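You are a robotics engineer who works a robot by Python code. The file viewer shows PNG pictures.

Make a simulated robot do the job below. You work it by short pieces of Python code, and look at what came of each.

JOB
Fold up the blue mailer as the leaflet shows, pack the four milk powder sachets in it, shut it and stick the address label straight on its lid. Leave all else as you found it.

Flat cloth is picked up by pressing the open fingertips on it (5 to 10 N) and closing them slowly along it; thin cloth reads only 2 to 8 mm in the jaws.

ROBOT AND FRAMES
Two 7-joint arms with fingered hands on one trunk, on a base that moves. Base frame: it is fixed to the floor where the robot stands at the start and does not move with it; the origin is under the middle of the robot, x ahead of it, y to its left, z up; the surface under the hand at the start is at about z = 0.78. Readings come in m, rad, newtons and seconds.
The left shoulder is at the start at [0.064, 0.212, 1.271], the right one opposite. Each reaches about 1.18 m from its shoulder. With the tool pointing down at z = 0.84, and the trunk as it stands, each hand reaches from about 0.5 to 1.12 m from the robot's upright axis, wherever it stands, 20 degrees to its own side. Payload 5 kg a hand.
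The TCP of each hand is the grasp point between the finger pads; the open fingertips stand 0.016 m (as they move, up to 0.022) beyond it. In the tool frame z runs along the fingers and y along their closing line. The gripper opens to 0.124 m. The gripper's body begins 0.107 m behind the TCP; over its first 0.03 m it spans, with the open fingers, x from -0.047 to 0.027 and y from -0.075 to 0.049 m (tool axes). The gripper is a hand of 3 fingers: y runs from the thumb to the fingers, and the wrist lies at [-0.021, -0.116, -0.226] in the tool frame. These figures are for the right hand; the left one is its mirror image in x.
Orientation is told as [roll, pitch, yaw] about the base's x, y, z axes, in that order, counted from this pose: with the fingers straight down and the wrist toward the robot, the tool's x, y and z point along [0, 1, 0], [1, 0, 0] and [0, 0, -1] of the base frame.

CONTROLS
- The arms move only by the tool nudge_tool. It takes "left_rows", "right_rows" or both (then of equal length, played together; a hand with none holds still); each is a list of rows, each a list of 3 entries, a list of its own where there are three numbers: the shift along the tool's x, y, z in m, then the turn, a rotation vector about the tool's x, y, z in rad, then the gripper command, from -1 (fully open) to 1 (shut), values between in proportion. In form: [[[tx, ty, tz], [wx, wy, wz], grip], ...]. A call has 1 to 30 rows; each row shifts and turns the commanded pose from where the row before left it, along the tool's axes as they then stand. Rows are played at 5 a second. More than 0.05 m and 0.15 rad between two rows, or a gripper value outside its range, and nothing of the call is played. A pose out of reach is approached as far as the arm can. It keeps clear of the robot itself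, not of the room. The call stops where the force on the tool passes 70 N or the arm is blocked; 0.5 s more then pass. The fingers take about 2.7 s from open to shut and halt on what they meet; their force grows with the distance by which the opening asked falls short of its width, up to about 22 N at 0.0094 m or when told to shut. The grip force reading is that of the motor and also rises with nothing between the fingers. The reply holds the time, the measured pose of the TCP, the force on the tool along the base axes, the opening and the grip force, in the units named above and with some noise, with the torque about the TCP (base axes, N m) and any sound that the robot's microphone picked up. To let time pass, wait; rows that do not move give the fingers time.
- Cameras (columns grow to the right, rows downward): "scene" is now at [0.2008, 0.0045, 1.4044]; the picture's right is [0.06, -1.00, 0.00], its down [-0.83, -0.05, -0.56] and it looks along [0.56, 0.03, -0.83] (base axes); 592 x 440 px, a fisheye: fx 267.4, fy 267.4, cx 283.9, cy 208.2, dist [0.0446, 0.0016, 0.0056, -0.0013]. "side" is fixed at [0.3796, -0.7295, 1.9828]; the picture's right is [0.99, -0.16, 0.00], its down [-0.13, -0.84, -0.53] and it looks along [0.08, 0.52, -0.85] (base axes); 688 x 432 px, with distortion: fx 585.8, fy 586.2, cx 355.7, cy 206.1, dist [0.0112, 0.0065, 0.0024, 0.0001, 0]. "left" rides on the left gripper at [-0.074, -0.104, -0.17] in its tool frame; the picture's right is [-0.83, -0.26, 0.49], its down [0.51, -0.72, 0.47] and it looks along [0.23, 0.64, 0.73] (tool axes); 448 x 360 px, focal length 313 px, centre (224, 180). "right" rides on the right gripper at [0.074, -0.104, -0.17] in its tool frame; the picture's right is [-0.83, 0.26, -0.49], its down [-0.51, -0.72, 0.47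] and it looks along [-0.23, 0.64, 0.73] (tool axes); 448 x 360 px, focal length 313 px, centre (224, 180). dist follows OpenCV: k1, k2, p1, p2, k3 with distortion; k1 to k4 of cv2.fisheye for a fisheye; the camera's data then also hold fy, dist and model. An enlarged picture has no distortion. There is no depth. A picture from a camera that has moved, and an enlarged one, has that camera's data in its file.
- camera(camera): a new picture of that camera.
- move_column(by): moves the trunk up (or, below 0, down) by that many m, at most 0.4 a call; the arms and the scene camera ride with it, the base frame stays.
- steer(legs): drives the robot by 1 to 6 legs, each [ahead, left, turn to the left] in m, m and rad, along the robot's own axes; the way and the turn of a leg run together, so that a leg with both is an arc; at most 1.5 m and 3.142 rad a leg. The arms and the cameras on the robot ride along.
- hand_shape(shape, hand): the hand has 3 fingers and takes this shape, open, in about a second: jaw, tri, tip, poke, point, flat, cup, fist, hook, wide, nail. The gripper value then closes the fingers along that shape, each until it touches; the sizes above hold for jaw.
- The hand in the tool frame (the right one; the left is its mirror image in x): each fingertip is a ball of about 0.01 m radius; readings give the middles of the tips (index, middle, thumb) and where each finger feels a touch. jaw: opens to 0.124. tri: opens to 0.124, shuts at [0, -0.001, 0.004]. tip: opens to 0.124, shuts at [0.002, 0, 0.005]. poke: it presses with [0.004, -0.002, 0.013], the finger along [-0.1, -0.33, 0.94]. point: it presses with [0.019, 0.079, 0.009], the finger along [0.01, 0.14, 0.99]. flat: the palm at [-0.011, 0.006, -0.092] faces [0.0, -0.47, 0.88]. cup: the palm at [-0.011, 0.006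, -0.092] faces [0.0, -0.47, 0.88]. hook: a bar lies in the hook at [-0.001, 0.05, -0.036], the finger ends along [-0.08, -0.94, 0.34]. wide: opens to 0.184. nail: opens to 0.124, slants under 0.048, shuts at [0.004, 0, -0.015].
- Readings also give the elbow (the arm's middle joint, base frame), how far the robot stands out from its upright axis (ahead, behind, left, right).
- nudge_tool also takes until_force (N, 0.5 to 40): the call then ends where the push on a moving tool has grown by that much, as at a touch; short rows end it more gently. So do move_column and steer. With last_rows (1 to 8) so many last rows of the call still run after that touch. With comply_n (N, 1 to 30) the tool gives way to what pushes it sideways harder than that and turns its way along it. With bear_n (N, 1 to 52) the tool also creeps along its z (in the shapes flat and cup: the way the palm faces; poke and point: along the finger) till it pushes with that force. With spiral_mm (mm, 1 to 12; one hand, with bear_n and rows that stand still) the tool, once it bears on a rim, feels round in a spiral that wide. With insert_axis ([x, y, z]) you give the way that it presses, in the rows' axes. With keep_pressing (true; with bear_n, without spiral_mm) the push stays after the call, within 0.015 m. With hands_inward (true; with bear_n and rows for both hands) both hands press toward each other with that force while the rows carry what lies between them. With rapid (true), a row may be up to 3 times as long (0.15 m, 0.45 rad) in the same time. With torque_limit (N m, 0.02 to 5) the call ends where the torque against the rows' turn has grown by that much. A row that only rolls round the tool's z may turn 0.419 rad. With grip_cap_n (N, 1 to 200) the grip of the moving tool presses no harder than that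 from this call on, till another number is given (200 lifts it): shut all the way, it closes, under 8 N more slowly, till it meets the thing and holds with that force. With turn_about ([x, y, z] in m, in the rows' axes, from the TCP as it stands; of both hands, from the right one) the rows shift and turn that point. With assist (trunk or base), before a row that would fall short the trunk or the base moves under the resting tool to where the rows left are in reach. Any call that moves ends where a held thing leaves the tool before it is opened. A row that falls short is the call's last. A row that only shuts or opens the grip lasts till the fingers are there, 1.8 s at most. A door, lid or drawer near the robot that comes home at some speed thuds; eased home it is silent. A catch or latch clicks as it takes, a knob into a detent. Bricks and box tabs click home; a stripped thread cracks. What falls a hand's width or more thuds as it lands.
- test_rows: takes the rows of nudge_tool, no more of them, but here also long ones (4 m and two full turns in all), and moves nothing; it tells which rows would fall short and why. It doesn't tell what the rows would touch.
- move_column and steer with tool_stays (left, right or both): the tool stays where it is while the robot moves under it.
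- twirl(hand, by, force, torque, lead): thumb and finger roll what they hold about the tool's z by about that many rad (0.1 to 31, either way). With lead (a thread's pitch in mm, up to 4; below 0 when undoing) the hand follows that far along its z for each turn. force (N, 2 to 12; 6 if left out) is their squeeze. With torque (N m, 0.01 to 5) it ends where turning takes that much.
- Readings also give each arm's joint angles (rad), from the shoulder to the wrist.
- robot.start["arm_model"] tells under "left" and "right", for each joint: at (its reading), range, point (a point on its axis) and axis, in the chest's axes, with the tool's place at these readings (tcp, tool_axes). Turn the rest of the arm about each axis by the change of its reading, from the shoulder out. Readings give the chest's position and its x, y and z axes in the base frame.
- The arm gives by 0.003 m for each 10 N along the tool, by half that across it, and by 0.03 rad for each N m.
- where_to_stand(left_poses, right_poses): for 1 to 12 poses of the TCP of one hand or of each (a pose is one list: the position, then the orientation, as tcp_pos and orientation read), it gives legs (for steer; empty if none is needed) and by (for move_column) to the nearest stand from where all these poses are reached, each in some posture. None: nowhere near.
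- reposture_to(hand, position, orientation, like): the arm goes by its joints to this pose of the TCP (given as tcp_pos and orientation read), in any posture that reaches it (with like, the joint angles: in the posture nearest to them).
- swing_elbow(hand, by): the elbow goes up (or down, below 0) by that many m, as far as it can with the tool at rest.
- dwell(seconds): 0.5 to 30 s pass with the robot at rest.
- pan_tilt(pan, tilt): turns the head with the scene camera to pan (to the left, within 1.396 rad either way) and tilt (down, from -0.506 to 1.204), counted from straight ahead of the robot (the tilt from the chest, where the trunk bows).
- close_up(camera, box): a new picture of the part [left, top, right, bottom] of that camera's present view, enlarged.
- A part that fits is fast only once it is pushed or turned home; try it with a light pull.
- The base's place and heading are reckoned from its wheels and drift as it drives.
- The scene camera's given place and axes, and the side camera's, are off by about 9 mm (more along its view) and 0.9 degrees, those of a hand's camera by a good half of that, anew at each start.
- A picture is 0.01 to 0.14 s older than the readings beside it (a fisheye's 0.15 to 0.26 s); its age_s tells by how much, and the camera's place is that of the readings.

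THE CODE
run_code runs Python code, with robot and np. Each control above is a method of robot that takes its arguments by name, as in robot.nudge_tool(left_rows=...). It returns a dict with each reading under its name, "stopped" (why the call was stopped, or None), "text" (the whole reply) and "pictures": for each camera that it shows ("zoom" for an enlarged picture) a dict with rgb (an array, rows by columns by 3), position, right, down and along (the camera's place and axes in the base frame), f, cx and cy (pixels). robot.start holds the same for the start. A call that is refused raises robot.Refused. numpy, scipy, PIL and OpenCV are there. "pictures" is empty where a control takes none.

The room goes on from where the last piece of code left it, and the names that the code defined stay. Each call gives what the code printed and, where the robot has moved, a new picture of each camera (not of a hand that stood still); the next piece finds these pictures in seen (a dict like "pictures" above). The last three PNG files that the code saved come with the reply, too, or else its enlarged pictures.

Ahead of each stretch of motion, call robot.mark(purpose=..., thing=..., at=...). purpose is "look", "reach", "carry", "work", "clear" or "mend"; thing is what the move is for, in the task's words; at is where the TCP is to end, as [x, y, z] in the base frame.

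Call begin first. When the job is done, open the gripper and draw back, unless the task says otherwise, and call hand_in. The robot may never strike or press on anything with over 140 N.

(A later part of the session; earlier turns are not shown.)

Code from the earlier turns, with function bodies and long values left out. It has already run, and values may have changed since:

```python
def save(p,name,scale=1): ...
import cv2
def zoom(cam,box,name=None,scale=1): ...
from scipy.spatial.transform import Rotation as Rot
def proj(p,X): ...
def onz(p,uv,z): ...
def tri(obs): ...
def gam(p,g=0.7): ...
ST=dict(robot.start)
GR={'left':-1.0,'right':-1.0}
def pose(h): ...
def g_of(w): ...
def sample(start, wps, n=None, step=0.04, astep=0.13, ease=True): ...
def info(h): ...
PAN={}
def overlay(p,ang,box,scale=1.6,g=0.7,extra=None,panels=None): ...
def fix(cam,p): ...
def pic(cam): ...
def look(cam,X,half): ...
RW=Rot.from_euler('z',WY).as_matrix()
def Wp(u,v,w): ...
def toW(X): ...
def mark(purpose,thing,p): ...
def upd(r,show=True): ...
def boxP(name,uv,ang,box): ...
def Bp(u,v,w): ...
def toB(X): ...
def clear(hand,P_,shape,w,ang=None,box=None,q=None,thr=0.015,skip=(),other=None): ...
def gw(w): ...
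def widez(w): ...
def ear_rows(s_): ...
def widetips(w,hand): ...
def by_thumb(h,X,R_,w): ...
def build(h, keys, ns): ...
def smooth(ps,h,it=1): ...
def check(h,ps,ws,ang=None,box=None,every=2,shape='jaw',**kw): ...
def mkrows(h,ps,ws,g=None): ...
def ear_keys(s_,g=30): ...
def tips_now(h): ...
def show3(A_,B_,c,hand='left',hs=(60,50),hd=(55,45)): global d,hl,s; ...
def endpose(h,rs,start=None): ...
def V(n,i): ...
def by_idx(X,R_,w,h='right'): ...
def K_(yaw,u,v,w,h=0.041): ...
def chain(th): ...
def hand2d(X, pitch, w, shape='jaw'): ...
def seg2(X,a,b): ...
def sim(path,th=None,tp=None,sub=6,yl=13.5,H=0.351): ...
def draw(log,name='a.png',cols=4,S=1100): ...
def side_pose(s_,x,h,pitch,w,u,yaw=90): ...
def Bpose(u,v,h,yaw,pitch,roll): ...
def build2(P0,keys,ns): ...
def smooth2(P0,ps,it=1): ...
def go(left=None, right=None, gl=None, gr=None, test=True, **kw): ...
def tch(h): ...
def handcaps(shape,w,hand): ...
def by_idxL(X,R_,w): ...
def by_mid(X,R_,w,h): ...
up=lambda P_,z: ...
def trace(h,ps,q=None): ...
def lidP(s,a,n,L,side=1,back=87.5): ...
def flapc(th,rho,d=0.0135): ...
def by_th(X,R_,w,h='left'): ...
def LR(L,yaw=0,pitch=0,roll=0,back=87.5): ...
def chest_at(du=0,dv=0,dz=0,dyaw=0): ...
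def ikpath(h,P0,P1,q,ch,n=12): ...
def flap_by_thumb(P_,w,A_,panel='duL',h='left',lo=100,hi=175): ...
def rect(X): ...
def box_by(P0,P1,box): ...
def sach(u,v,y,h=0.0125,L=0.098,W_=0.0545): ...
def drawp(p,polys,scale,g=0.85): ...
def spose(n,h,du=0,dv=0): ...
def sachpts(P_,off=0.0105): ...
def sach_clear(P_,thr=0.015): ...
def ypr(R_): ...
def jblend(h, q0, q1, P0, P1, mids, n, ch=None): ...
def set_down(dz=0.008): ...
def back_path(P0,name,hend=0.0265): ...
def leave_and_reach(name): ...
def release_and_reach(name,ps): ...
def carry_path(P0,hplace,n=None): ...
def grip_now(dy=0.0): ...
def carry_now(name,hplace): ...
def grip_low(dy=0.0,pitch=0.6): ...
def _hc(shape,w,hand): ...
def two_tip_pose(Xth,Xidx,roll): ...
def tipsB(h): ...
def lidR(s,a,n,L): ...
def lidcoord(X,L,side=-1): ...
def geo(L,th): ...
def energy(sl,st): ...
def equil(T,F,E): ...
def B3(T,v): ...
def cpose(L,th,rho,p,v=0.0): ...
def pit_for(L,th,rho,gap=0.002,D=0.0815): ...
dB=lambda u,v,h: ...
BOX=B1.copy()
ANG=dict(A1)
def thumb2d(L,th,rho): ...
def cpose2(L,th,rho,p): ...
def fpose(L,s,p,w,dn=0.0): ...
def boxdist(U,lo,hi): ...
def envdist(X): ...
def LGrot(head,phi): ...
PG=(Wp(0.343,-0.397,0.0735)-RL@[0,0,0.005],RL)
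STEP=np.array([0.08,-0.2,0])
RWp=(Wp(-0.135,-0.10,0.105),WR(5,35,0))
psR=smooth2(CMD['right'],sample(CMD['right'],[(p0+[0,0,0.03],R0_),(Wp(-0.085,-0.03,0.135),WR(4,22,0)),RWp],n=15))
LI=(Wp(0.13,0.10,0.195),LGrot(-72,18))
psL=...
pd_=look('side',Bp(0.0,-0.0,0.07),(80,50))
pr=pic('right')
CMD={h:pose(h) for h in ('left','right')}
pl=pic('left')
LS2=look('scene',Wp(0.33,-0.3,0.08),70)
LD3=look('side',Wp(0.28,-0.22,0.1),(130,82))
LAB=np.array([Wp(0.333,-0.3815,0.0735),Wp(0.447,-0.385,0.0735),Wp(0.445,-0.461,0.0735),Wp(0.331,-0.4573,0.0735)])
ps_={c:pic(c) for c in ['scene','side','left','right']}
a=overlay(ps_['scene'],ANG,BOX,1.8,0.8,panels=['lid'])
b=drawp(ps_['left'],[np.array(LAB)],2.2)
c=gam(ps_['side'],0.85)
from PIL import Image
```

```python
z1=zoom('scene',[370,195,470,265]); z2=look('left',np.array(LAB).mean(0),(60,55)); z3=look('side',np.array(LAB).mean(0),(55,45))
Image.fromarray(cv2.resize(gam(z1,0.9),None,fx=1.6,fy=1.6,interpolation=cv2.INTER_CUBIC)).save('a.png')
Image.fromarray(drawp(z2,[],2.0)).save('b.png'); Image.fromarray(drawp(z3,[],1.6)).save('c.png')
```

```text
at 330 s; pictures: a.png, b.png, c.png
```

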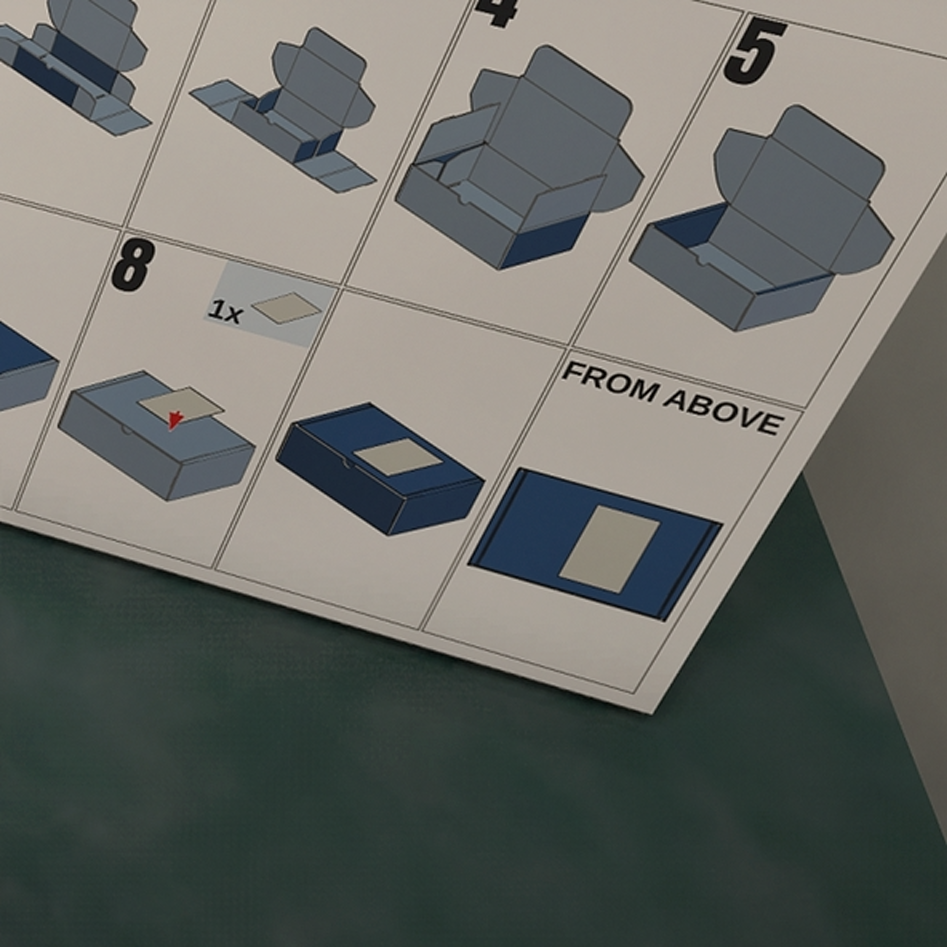

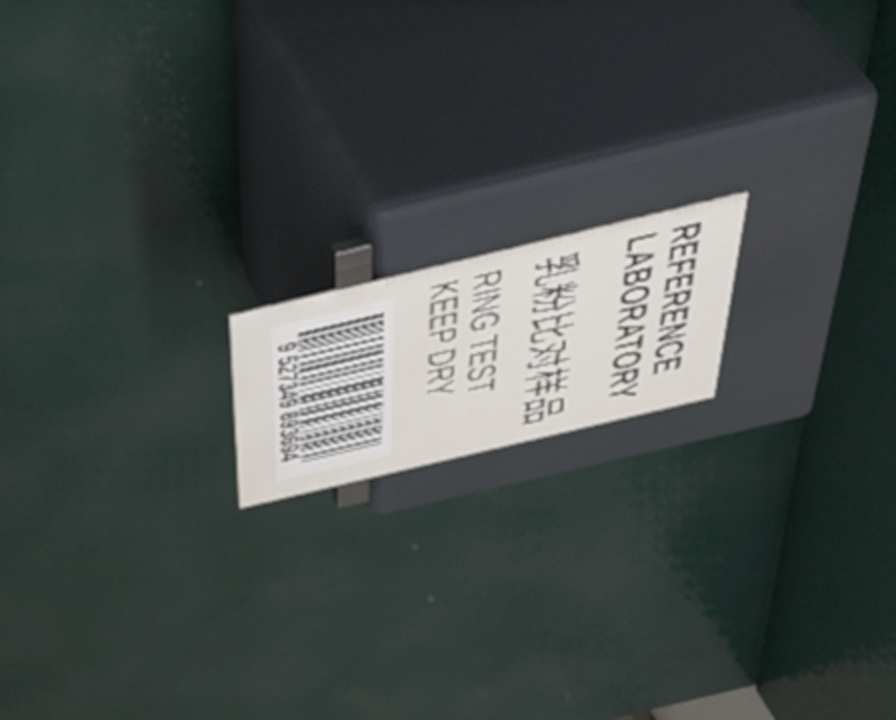

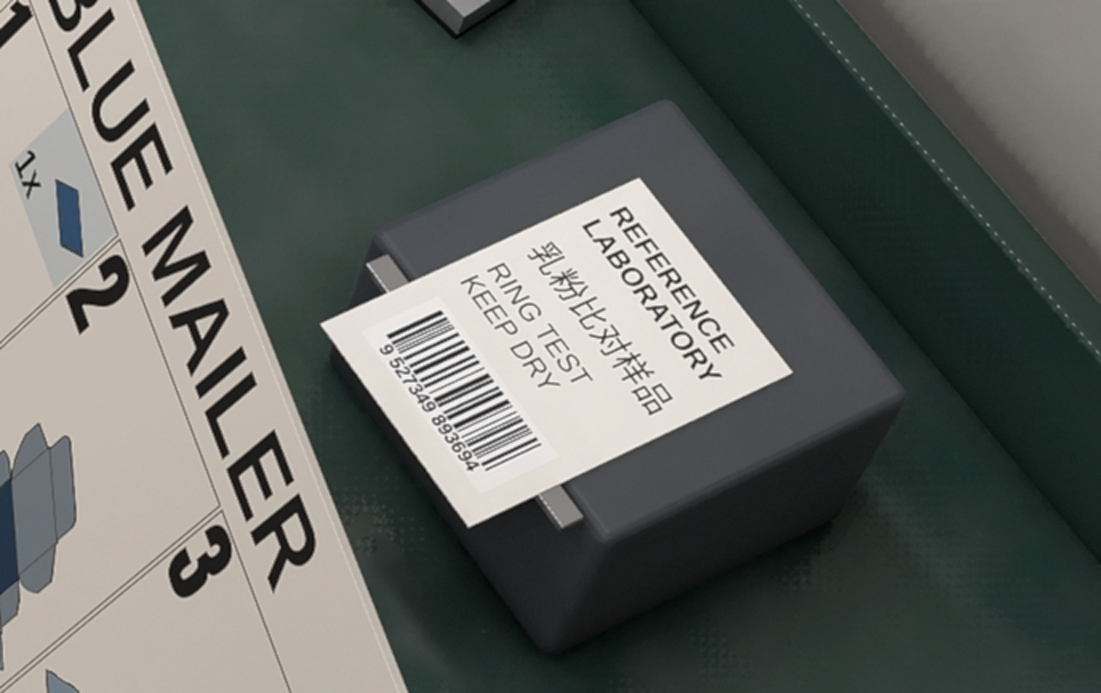

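```python
z1=zoom('scene',[418,228,454,254])
im=cv2.resize(gam(z1,0.8),None,fx=1.6,fy=1.6,interpolation=cv2.INTER_CUBIC); Image.fromarray(im).save('a.png'); print(im.shape)
z4=look('side',Wp(0.05,-0.63,0.05),(45,45)); Image.fromarray(drawp(z4,[],2.0)).save('b.png')
for n in PAN: print(n, np.round(toB(boxP(n,PAN[n][3],ANG,BOX)),4).tolist() if n in('lid','front','base','back') else '')
```

```text
(947, 947, 3)
base [[-0.0787, 0.1211, 0.002], [0.0787, 0.1211, 0.002], [0.0787, -0.1211, 0.002], [-0.0787, -0.1211, 0.002]]
front [[-0.0787, 0.118, 0.002], [-0.0844, 0.118, 0.0805], [-0.0844, -0.118, 0.0805], [-0.0787, -0.118, 0.002]]
back [[0.0787, 0.118, 0.002], [0.0737, 0.118, 0.0831], [0.0737, -0.118, 0.0831], [0.0787, -0.118, 0.002]]
lid [[0.0737, 0.1105, 0.0831], [-0.0746, 0.1105, 0.0818], [-0.0746, -0.1105, 0.0818], [0.0737, -0.1105, 0.0831]]
tuck 
efL 
ebL 
outL 
spL 
inL 
duL 
efR 
ebR 
outR 
spR 
inR 
duR
at 333 s; pictures: a.png, b.png
```

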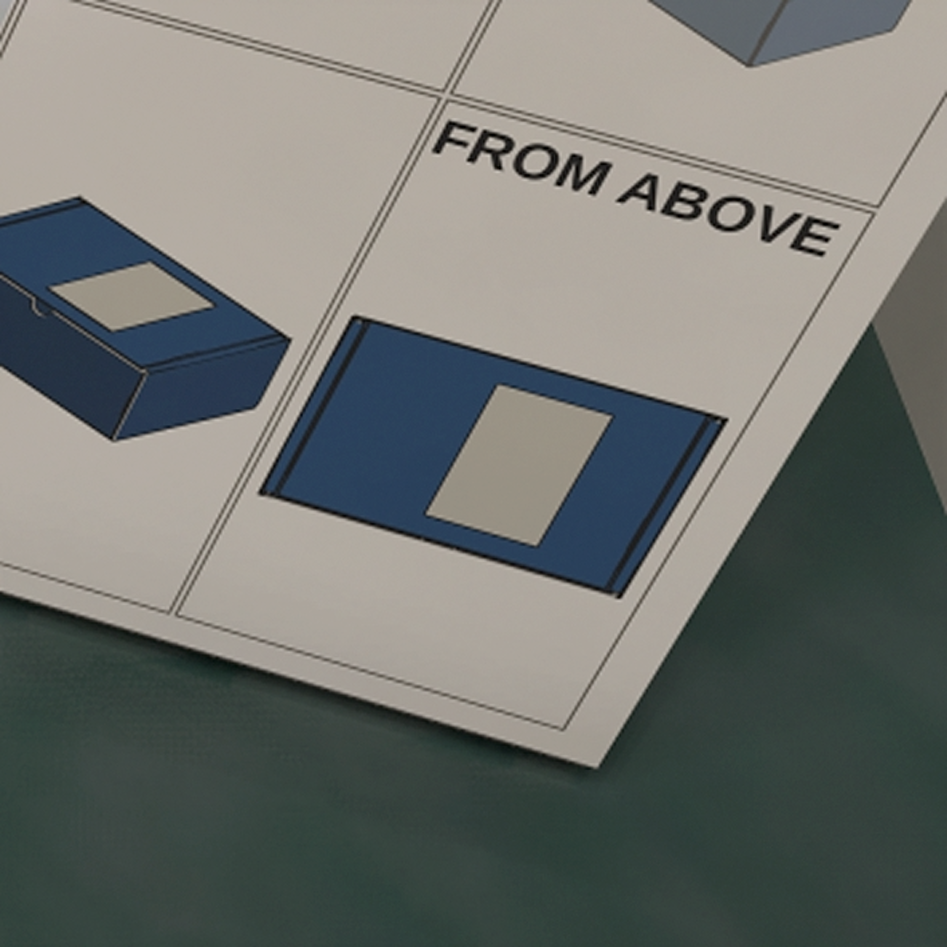

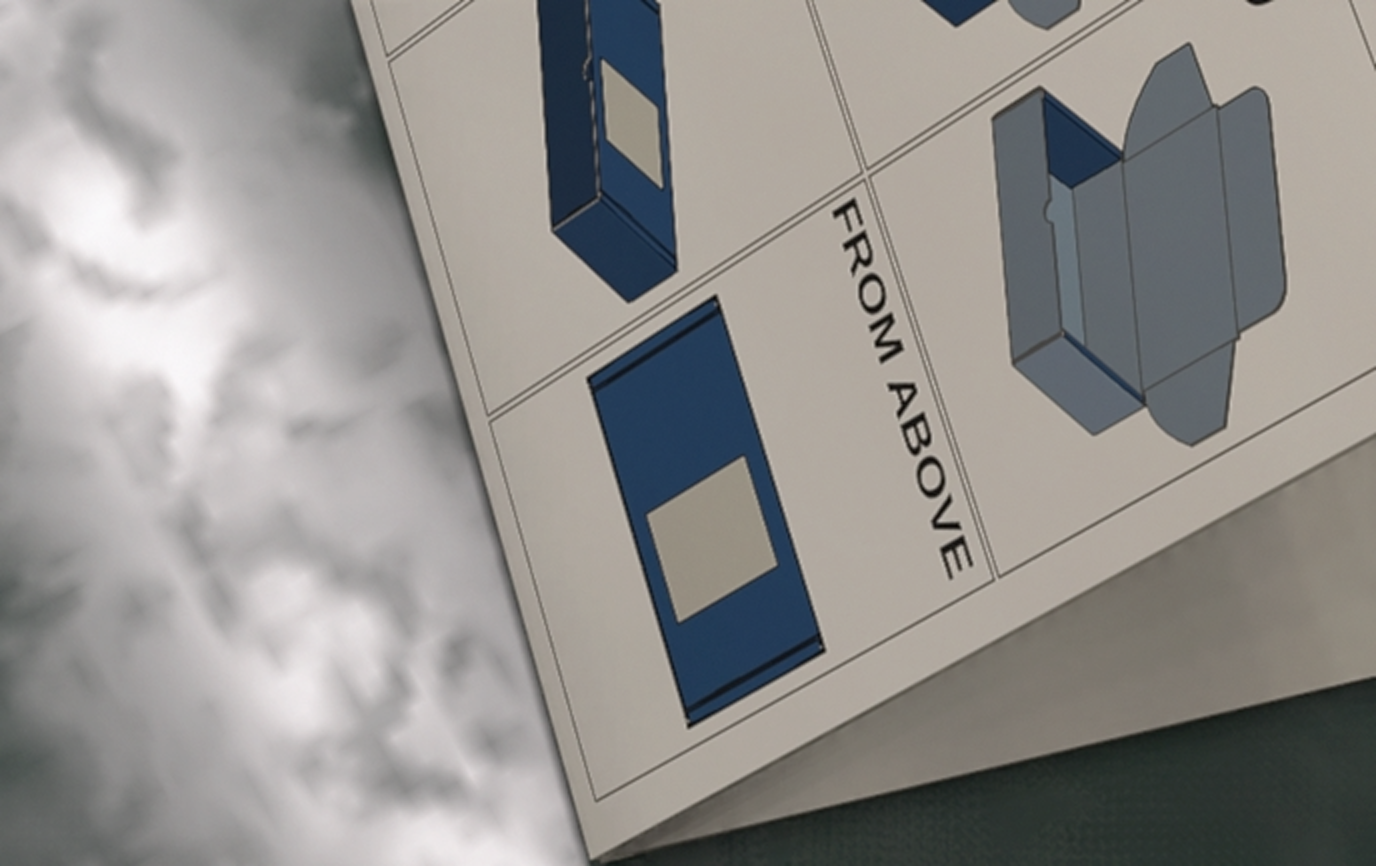

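```python
src=np.float32([[354,316],[728,420],[620,598],[259,494]]); dst=np.float32([[0.080,0.1226],[0.080,-0.1226],[-0.080,-0.1226],[-0.080,0.1226]])
Hm=cv2.getPerspectiveTransform(src,dst)
L=cv2.perspectiveTransform(np.float32([[[497,384],[614,416],[538,547],[425,514]]]),Hm)[0]; print(np.round(L,4),L.mean(0))
src=np.float32([[717,295],[826,652],[689,727],[587,378]]); Hm=cv2.getPerspectiveTransform(src,dst)
L=cv2.perspectiveTransform(np.float32([[[745,455],[778,565],[678,624],[646,514]]]),Hm)[0]; print(np.round(L,4),L.mean(0))
info('left'); info('right'); print(tipsB('left'), (tipsB('left')-pose('left')[0])@pose('left')[1])
print(toW(PG[0]), PG[1], GR)
```

```text
[[ 0.0586  0.0187]
 [ 0.0592 -0.0579]
 [-0.0584 -0.0584]
 [-0.0579  0.018 ]] [ 0.0004 -0.0199]
[[ 0.0593  0.0182]
 [ 0.0589 -0.0571]
 [-0.0601 -0.0582]
 [-0.0598  0.0184]] [-0.0004 -0.0197]
  left p [0.5687 0.1358 0.9752] o [  0.   72.  128.4] F [-0.1, 0.8, 0.7] T [0.0, 0.01, -0.04] w 0.111 gf 0.0 elb [0.0214, 0.3943, 1.0872] q [0.773, 0.806, -0.721, 1.881, 1.293, -1.237, 2.594]
  right p [ 0.3888 -0.1439  0.8864] o [  0.1 -33.9  25.1] F [-0.8, -0.3, 0.0] T [-0.02, 0.01, -0.03] w 0.0792 gf 0.1 elb [0.3432, -0.67, 1.0764] q [0.661, 0.913, -1.651, 2.419, -0.831, -1.485, 1.628]
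[array([ 0.1579, -0.1275,  0.1266]), array([ 0.138 , -0.1042,  0.2147]), array([ 0.1689, -0.1692,  0.2617])] [[0.4855 0.8222 0.2155]
 [0.4866 0.7479 0.1592]
 [0.5028 0.6815 0.2114]]
[ 0.3421 -0.3921  0.0739] [[-0.8649 -0.0438  0.5001]
 [-0.502   0.0754 -0.8616]
 [ 0.     -0.9962 -0.0872]] {'left': -1.0, 'right': 0.13043478260869557}
at 333 s; pictures: none, as the robot has not moved
```

```python
RL=LGrot(-80,5); PG=(Wp(0.343,-0.397,0.0735)-RL@np.array([0,0,0.005]),RL)
P1=(Wp(0.3,-0.25,0.11),LGrot(-78,9)); P2=(PG[0]-0.055*RL[:,2]+dB(0,0,0.002),RL)
ps=smooth2(CMD['left'],sample(CMD['left'],[P1,P2],step=0.03))
ws=np.interp(np.arange(len(ps)),[0,len(ps)-3],[0.105,0.034])
em,dq,Q=trace('left',ps); print(len(ps),em,dq)
for P_,w_,q_ in zip(ps,ws,Q): print(np.round(toW(P_[0]),3),round(w_,3),clear('left',P_,'jaw',w_,ANG,BOX,q_,thr=0.03))
print(clear('left',PG,'jaw',0.034,ANG,BOX,Q[-1],thr=0.03),clear('left',PG,'jaw',0.0,ANG,BOX,Q[-1],thr=0.03))
print([k for k in ST if 'left' in k])
```

```text
11 5.5029428167072596e-06 0.07595375078627553
[ 0.219 -0.109  0.186] 0.105 []
[ 0.23  -0.13   0.175] 0.096 []
[ 0.244 -0.153  0.163] 0.087 []
[ 0.257 -0.176  0.15 ] 0.078 []
[ 0.271 -0.199  0.137] 0.07 []
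[ 0.284 -0.223  0.125] 0.061 []
[ 0.297 -0.246  0.113] 0.052 []
[ 0.308 -0.272  0.103] 0.043 []
[ 0.318 -0.298  0.094] 0.034 ['table/mid2 25']
[ 0.326 -0.322  0.086] 0.034 ['table/mid2 17', 'wedge/mid0 26']
[ 0.333 -0.338  0.081] 0.034 ['table/mid2 11', 'disp/idx0 22', 'wedge/mid0 22']
['table/mid2 4', 'disp/idx0 3', 'wedge/mid2 12'] ['table/mid2 14', 'disp/idx0 2', 'wedge/mid2 13']
['left_tcp_pos', 'left_orientation', 'left_ft_force', 'left_wrist_torque', 'left_width', 'left_finger_force', 'left_shape', 'left_fingertips', 'left_joint angles', 'left_elbow', 'trunk travel left (down, up)', "left joints allow a turn about the tool's z of", 'stopped in row 4 (left hand)', 'left_mean force', 'left_still pressing with', 'stopped in row 5 (left hand)', 'stopped in row 3 (left hand)', 'stopped in row 7 (left hand)']
at 333 s; pictures: none, as the robot has not moved
```

```python
mark('reach','address label',PG[0])
r=go(left=ps,gl=[g_of(w_) for w_ in ws]); print(r['stopped'])
print(ST['left_fingertips'], toW(pose('left')[0]))
pl=pic('left'); 
tips=[pose('left')[0]+pose('left')[1]@np.array(t) for t in ST['left_fingertips']]
print(np.round(toW(np.array(tips)),4))
Image.fromarray(drawp(pl,[np.array(LAB)],2.2)).save('a.png')
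zs=look('side',Wp(0.36,-0.38,0.075),(70,55)); Image.fromarray(drawp(zs,[np.array(LAB)],1.6)).save('b.png')
```

```text
t=336.2 stopped: None []
  left p [ 0.7664 -0.052   0.8609] o [  1.3  85.  121.1] F [-0.1, -0.1, 0.0] T [0.01, -0.01, 0.0] w 0.0328 gf 0.0 elb [0.2082, 0.2084, 1.0208] q [0.892, 0.246, -0.817, 1.189, 1.314, -1.038, 2.15]
None
[[-0.0015, 0.0234, 0.0035], [0.0127, -0.0037, -0.0572], [-0.0002, -0.0243, 0.0028]] [ 0.3312 -0.339   0.0799]
[[ 0.3329 -0.3402  0.0563]
 [ 0.3091 -0.2853  0.0886]
 [ 0.3323 -0.3438  0.1039]]
at 336 s; pictures: scene, left, side, a.png, b.png
```

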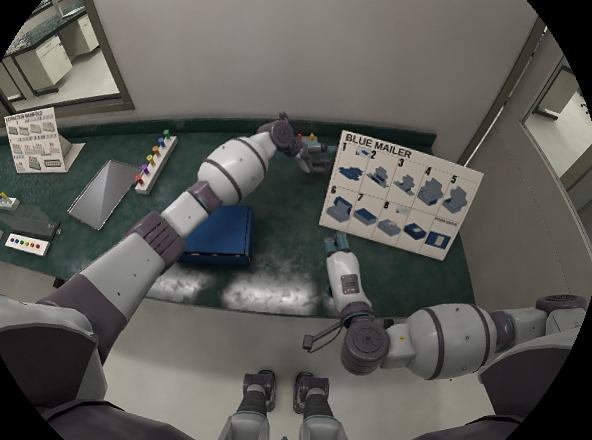

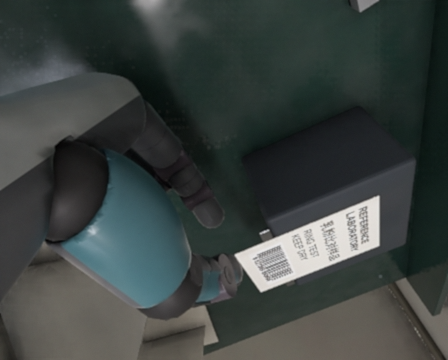

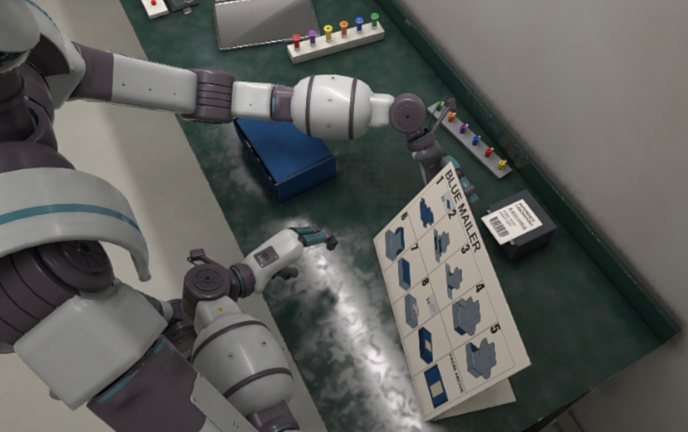

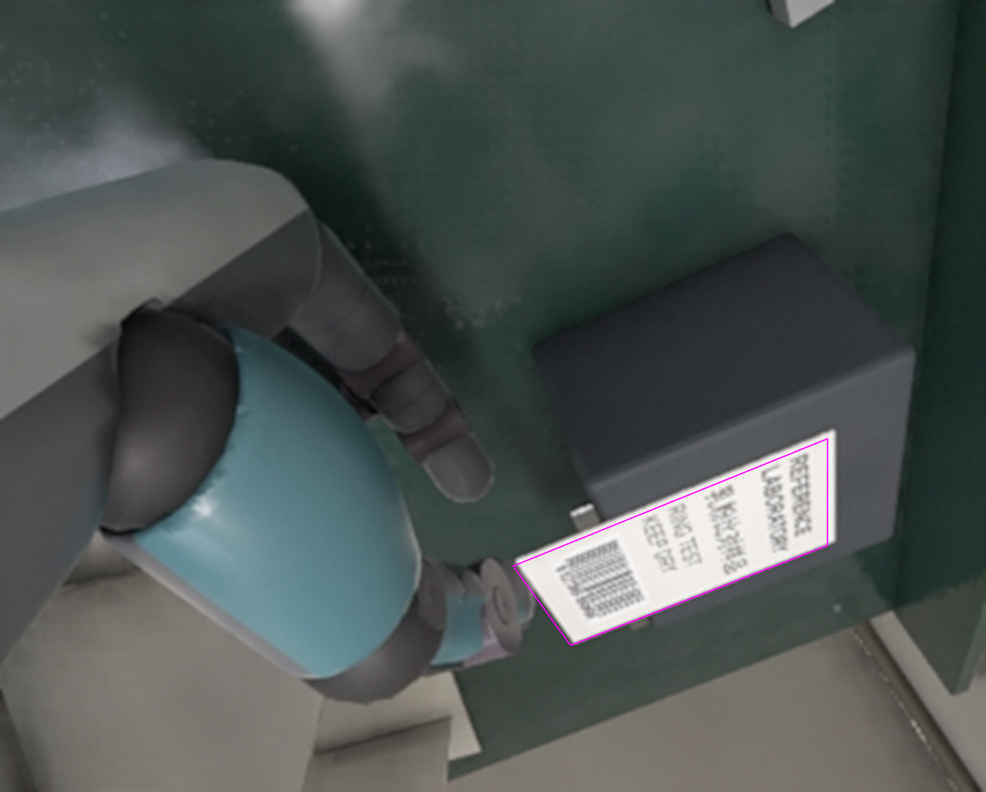

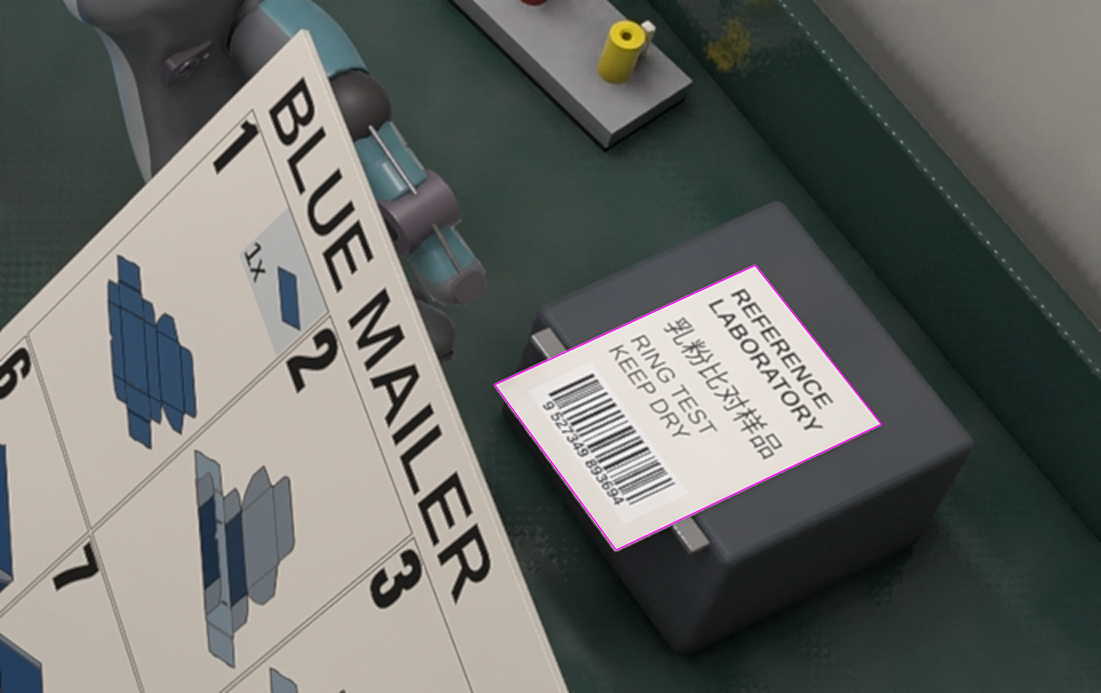

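```python
zl=look('left',Wp(0.36,-0.385,0.073),(75,60))
im=drawp(zl,[np.array(LAB)],2.4,0.7)
for X in tips:
    c=proj(zl,X)*2.4; rr=0.0105*zl['f']*2.4/((X-zl['position'])@zl['along']); cv2.circle(im,(int(c[0]),int(c[1])),int(rr),(255,60,60),1,cv2.LINE_AA)
Image.fromarray(im).save('a.png')
im=drawp(zs,[],1.6)
for X in tips:
    c=proj(zs,X)*1.6; rr=0.0105*zs['f']*1.6/((X-zs['position'])@zs['along']); cv2.circle(im,(int(c[0]),int(c[1])),int(rr),(255,60,60),1,cv2.LINE_AA)
Image.fromarray(im).save('b.png')
```

```text
at 336 s; pictures: a.png, b.png
```

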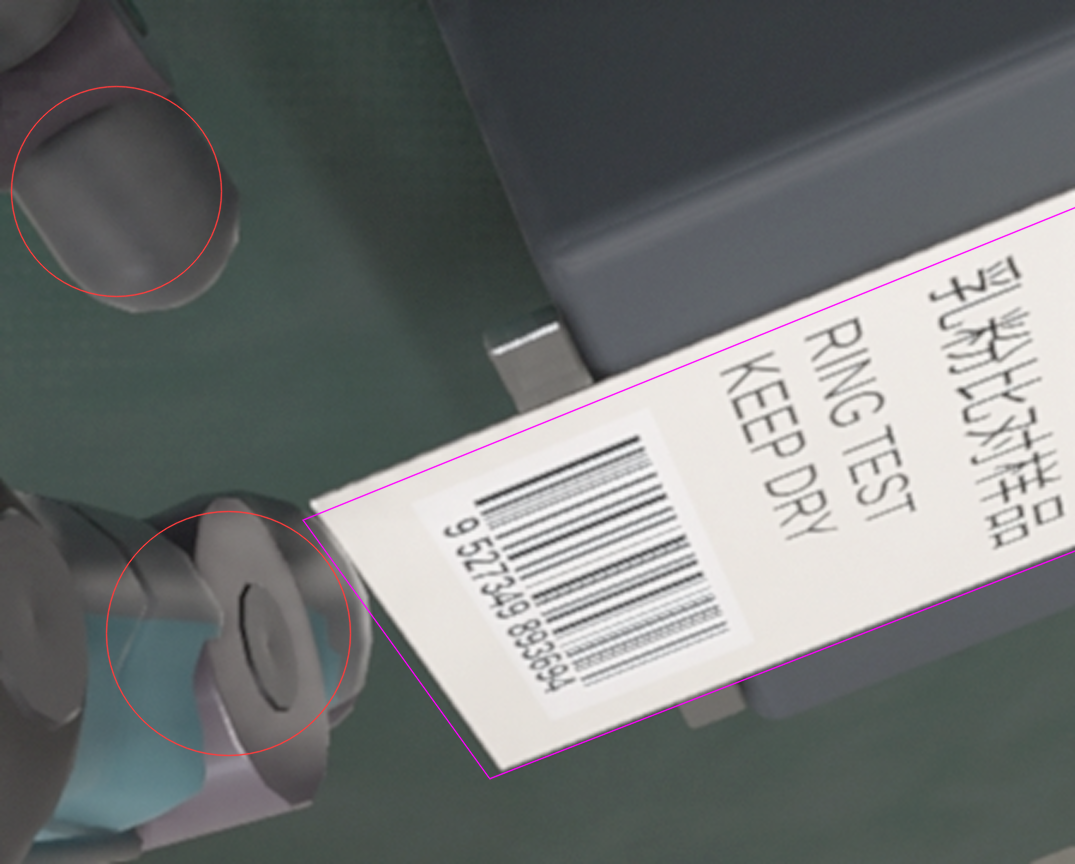

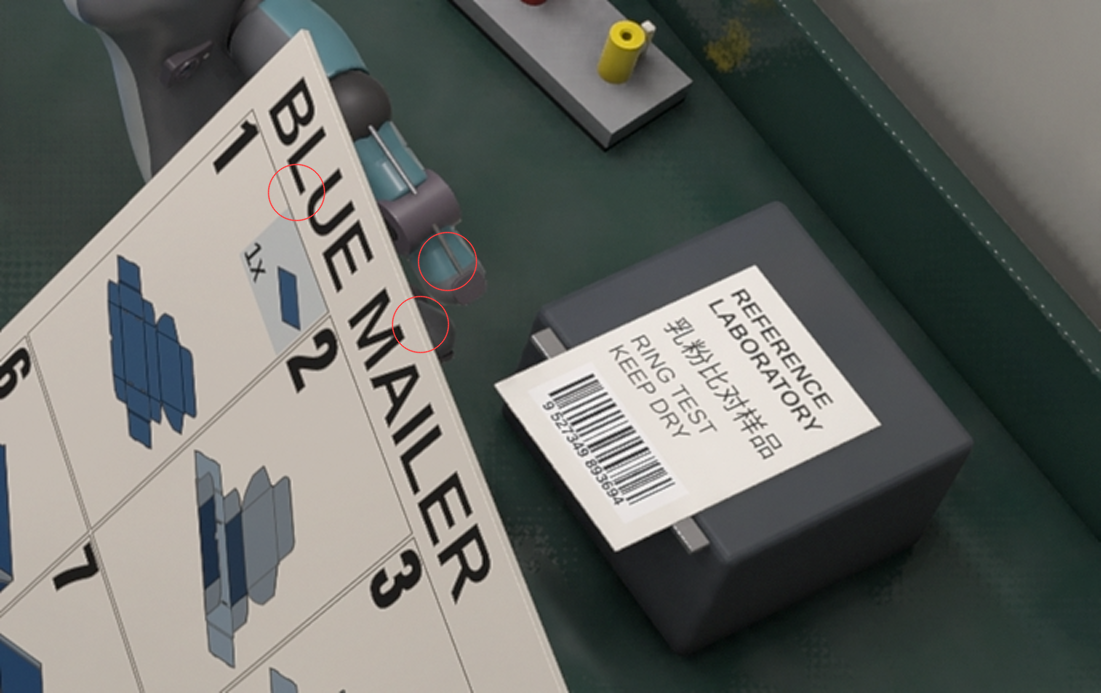

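```python
for n,a,b,c in [('NL',(229,314),(310,502),(495,385)),('NR',(240,509),(502,770),(616,551)),('bar',(335,247),(492,355),(531,336)),('barR',(340,508),(693,728),(694,552))]:
    X,e=tri([(z2,np.array(a)/2),(zl,np.array(b)/2.4)]); X2,e2=tri([(zs,np.array(c)/1.6),(zl,np.array(b)/2.4)])
    print(n,np.round(toW(X),4),np.round(e,4),np.round(toW(X2),4),np.round(e2,4),np.round(toW(onz(zl,np.array(b)/2.4,0.8545)),4))
print(np.round(toW(CMD['left'][0]),4),np.round(toW(pose('left')[0]),4), np.degrees(Rot.from_matrix(CMD['left'][1].T@pose('left')[1]).as_rotvec()))
```

```text
NL [ 0.3349 -0.3789  0.0739] [0.0004 0.0004] [ 0.3341 -0.3811  0.0719] [0.0003 0.0003] [ 0.3349 -0.3787  0.0735]
NR [ 0.3332 -0.4566  0.074 ] [0.0006 0.0006] [ 0.3321 -0.4574  0.0726] [0.0009 0.0009] [ 0.3331 -0.4563  0.0735]
bar [ 0.3596 -0.3673  0.073 ] [0.0002 0.0002] [ 0.3587 -0.3699  0.0711] [0.0007 0.0007] [ 0.3596 -0.3668  0.0735]
barR [ 0.3576 -0.4682  0.0734] [0.0007 0.0007] [ 0.3565 -0.4703  0.0713] [0.0008 0.0008] [ 0.3575 -0.4662  0.0735]
[ 0.3326 -0.3381  0.0807] [ 0.3312 -0.339   0.0799] [ 0.0279  0.2727 -0.0859]
at 336 s; pictures: none, as the robot has not moved
```

```python
PG=(Wp(0.3450,-0.398,0.0738)-RL@np.array([-0.001,0,0.004]),RL)
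ps=sample(CMD['left'],[PG],step=0.02)
ws=np.linspace(0.032,0.022,len(ps))
r=go(left=ps,gl=[g_of(w_) for w_ in ws],until_force=3); print(r['stopped'])
def tipsW(h): p_,R_=pose(h); return np.array([p_+R_@np.array(t) for t in ST[h+'_fingertips']])
tips=tipsW('left'); print(np.round(toW(tips),4))
def circ(im,p,sc,X_):
    for X in X_:
        c=proj(p,X)*sc; rr=0.0105*p['f']*sc/((X-p['position'])@p['along']); cv2.circle(im,(int(c[0]),int(c[1])),int(rr),(255,60,60),1,cv2.LINE_AA)
    return im
zl=look('left',Wp(0.36,-0.40,0.073),(95,75)); Image.fromarray(circ(drawp(zl,[np.array(LAB)],2.2,0.7),zl,2.2,tips)).save('a.png')
zs=look('side',Wp(0.36,-0.40,0.075),(60,48)); Image.fromarray(circ(drawp(zs,[np.array(LAB)],1.6),zs,1.6,tips)).save('b.png')
```

```text
t=339.0 stopped: None []
  left p [ 0.7961 -0.1011  0.8542] o [  1.  85. 121.] F [1.5, -0.3, -0.3] T [-0.01, 0.0, -0.02] w 0.0214 gf 0.0 elb [0.2397, 0.1717, 1.0282] q [0.932, 0.15, -0.85, 1.084, 1.288, -0.998, 2.155]
None
[[ 0.3448 -0.3982  0.0518]
 [ 0.3196 -0.3417  0.0818]
 [ 0.3435 -0.4003  0.0941]]
at 339 s; pictures: scene, left, side, a.png, b.png
```

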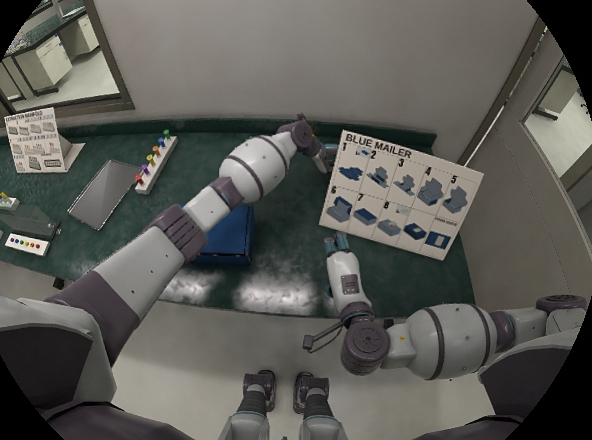

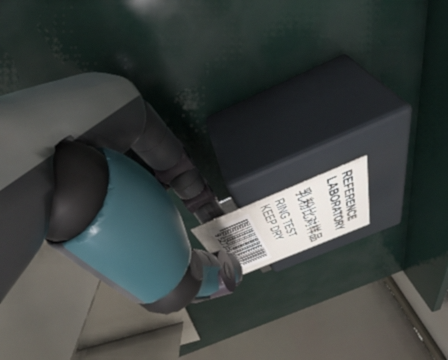

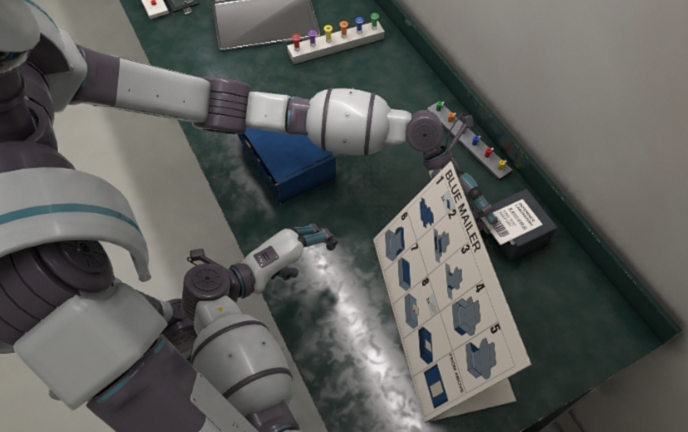

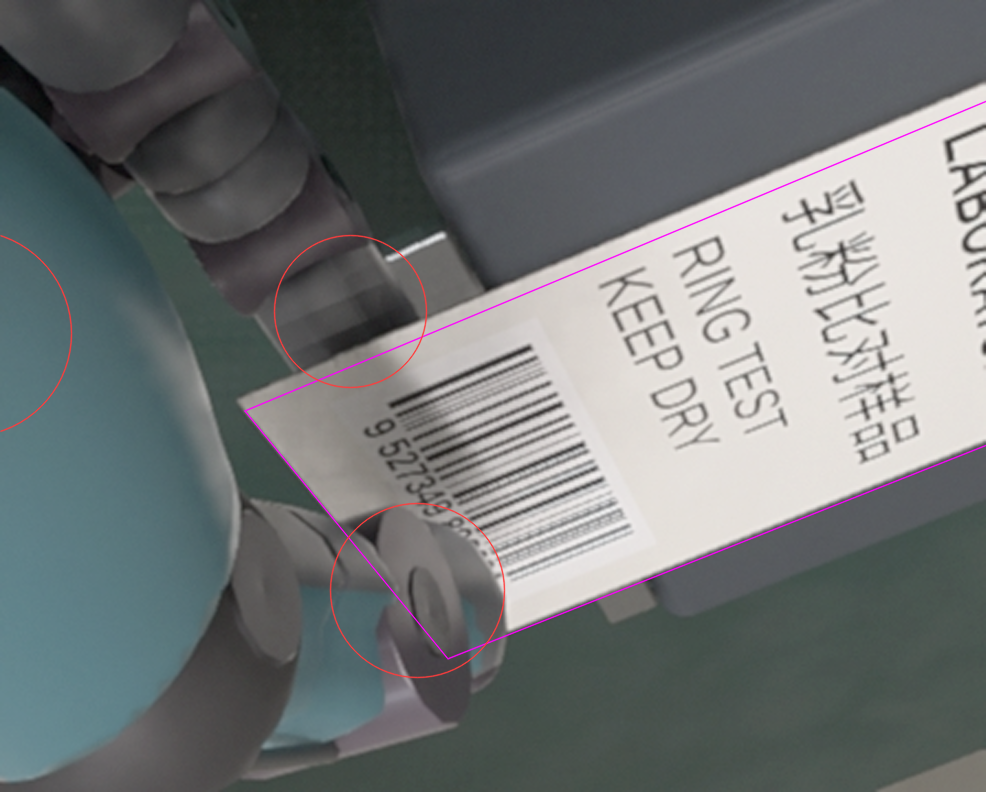

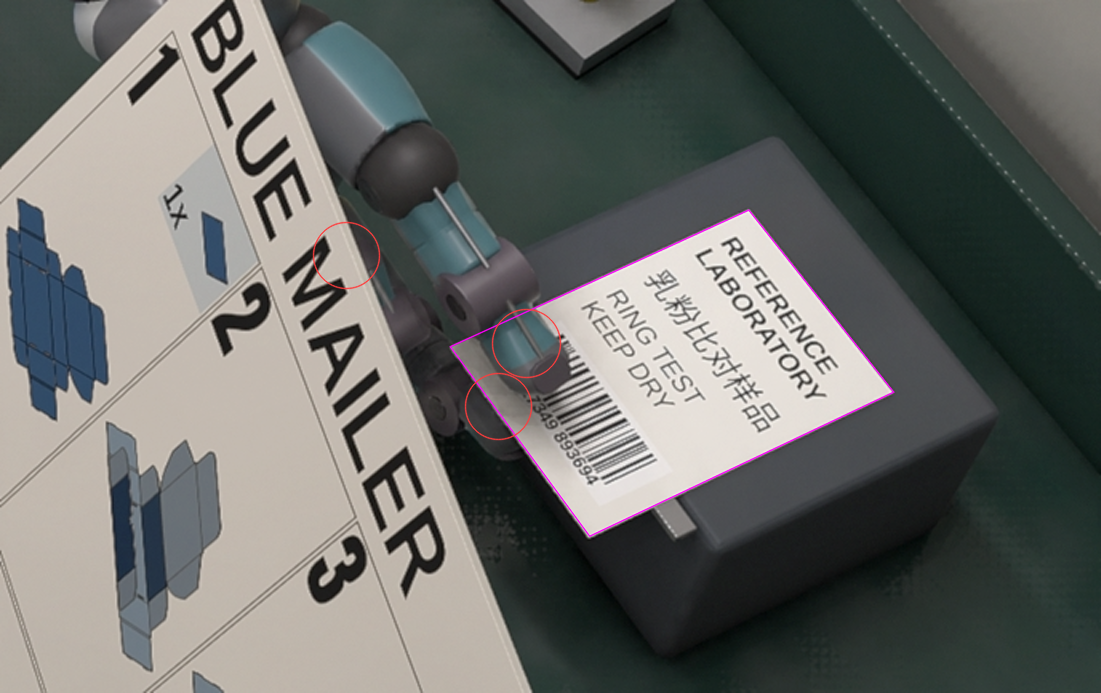

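```python
mark('work','address label',PG[0])
r=go(left=[PG]*3,gl=[1.0]*3); print(r['text'][:900])
tips=tipsW('left'); print(np.round(toW(tips),4))
zl=look('left',Wp(0.38,-0.41,0.073),(120,96)); Image.fromarray(circ(drawp(zl,[np.array(LAB)],2.2,0.7),zl,2.2,tips)).save('a.png')
zs=look('side',Wp(0.36,-0.40,0.075),(60,48)); Image.fromarray(circ(drawp(zs,[np.array(LAB)],1.6),zs,1.6,tips)).save('b.png')
```

```text
t=341.4 stopped: None []
  left p [ 0.7958 -0.1015  0.8542] o [  1.   85.  121.1] F [0.0, -0.3, -1.1] T [0.01, -0.04, -0.02] w 0.0002 gf 21.5 elb [0.2408, 0.1671, 1.031] q [0.932, 0.148, -0.85, 1.084, 1.286, -0.998, 2.157]
clock: 341.4
left_tcp_pos: [0.7958, -0.1015, 0.8542]
left_orientation: [0.017, 1.483, 2.114]
left_ft_force: [0.0, -0.3, -1.1]
left_mean force: [0.02, 0.07, -0.14]
left_wrist_torque: [0.01, -0.04, -0.02]
left_width: 0.0002
left_finger_force: 21.5
left_shape: tip
left_fingertips: [[-0.0052, 0.0045, 0.0054], [0.0134, -0.004, -0.0702], [0.0004, -0.0086, 0.003]]
left_touch: [[-0.0024, -0.0019, 0.0041], -, [-0.0021, -0.0018, 0.0033]]
left_joint angles: [0.932, 0.148, -0.85, 1.084, 1.286, -0.998, 2.157]
left_elbow: [0.2408, 0.1671, 1.031]
right_tcp_pos: [0.3891, -0.1442, 0.8864]
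right_orientation: [0.001, -0.59, 0.437]
right_ft_force: [-0.4, 0.1, -0.8]
right_mean force: [-0.04, -0.21, -0.05]
right_wrist_torque: [0.01, 0.01, 0.03]
right_width: 0.0792
right_finger_force: 0.1
right_shape: wide
right_fingertips: [[0.0089, 0.0503, 0.0052], [-0.0167, 0.0505, 0.0047], [-0.0003, -0.0518, 0.0023]]
right
[[ 0.3477 -0.3996  0.0682]
 [ 0.3165 -0.3294  0.0834]
 [ 0.342  -0.3994  0.0815]]
at 341 s; pictures: scene, left, side, a.png, b.png
```

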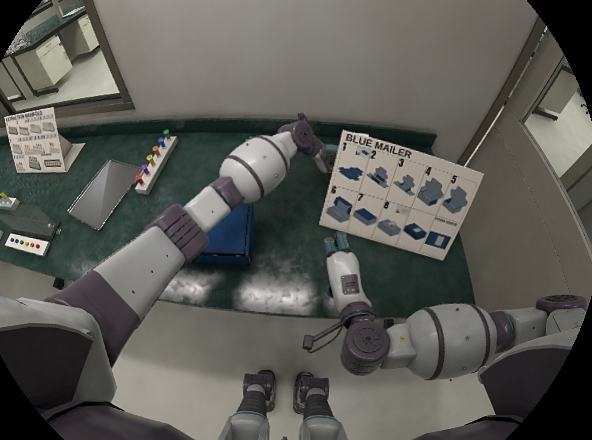

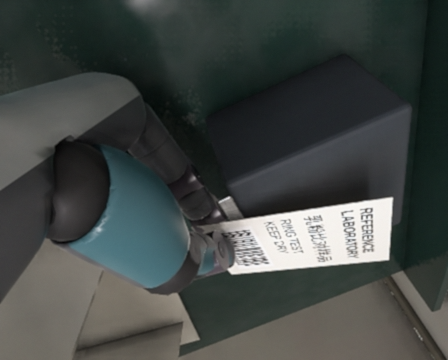

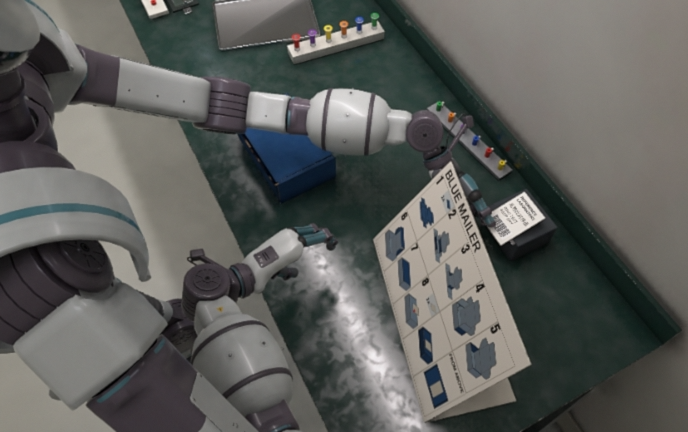

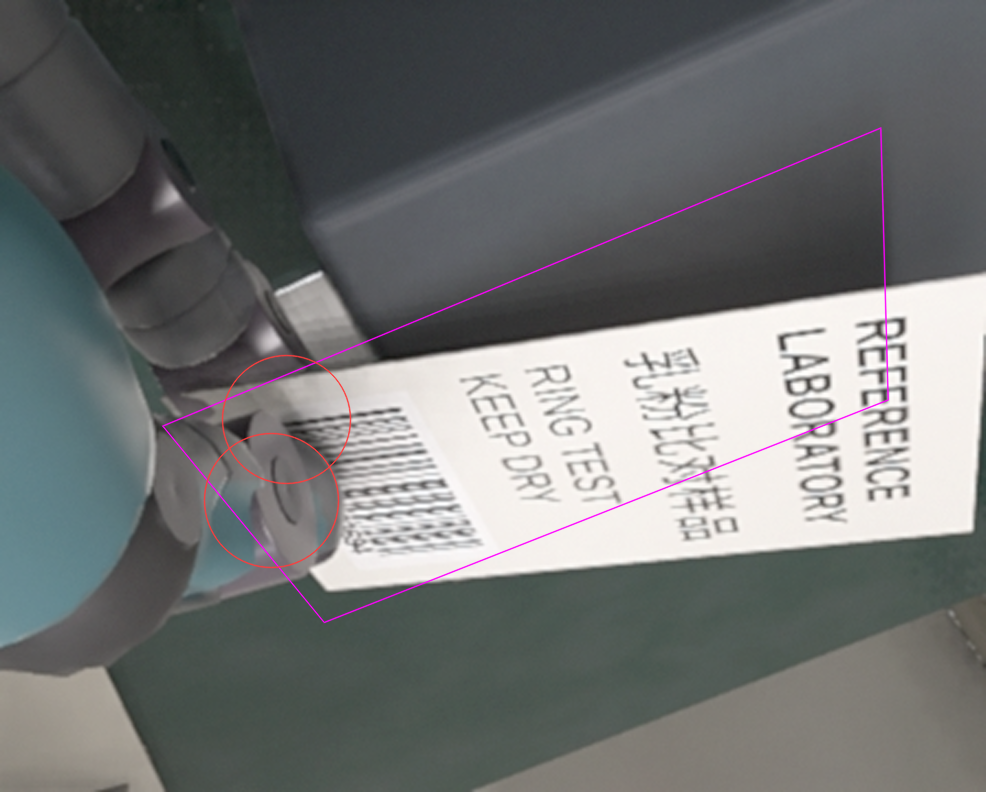

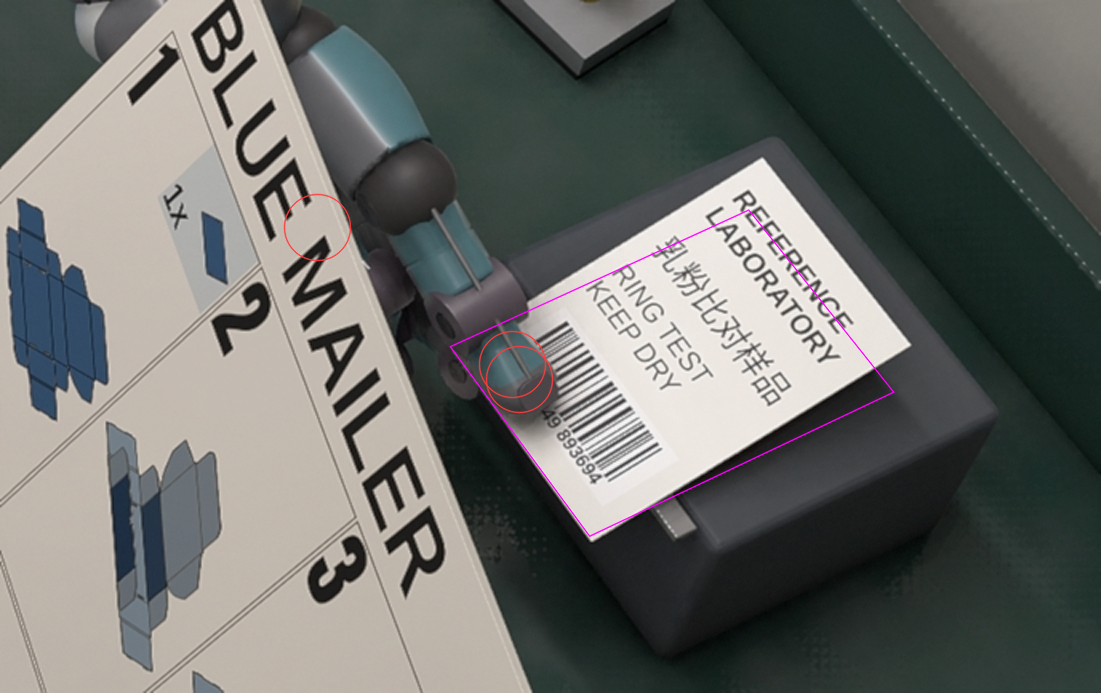

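```python
zl=fix('left',zoom('left',[180,165,420,300])); print(zl['rgb'].shape)
Image.fromarray(drawp(zl,[],2.6,0.8)).save('a.png')
zs=look('side',Wp(0.38,-0.41,0.085),(50,40)); Image.fromarray(drawp(zs,[],1.6)).save('b.png')
print(ST['left_fingertips'])
```

```text
(360, 448, 3)
[[-0.0052, 0.0045, 0.0054], [0.0134, -0.004, -0.0702], [0.0004, -0.0086, 0.003]]
at 341 s; pictures: a.png, b.png
```

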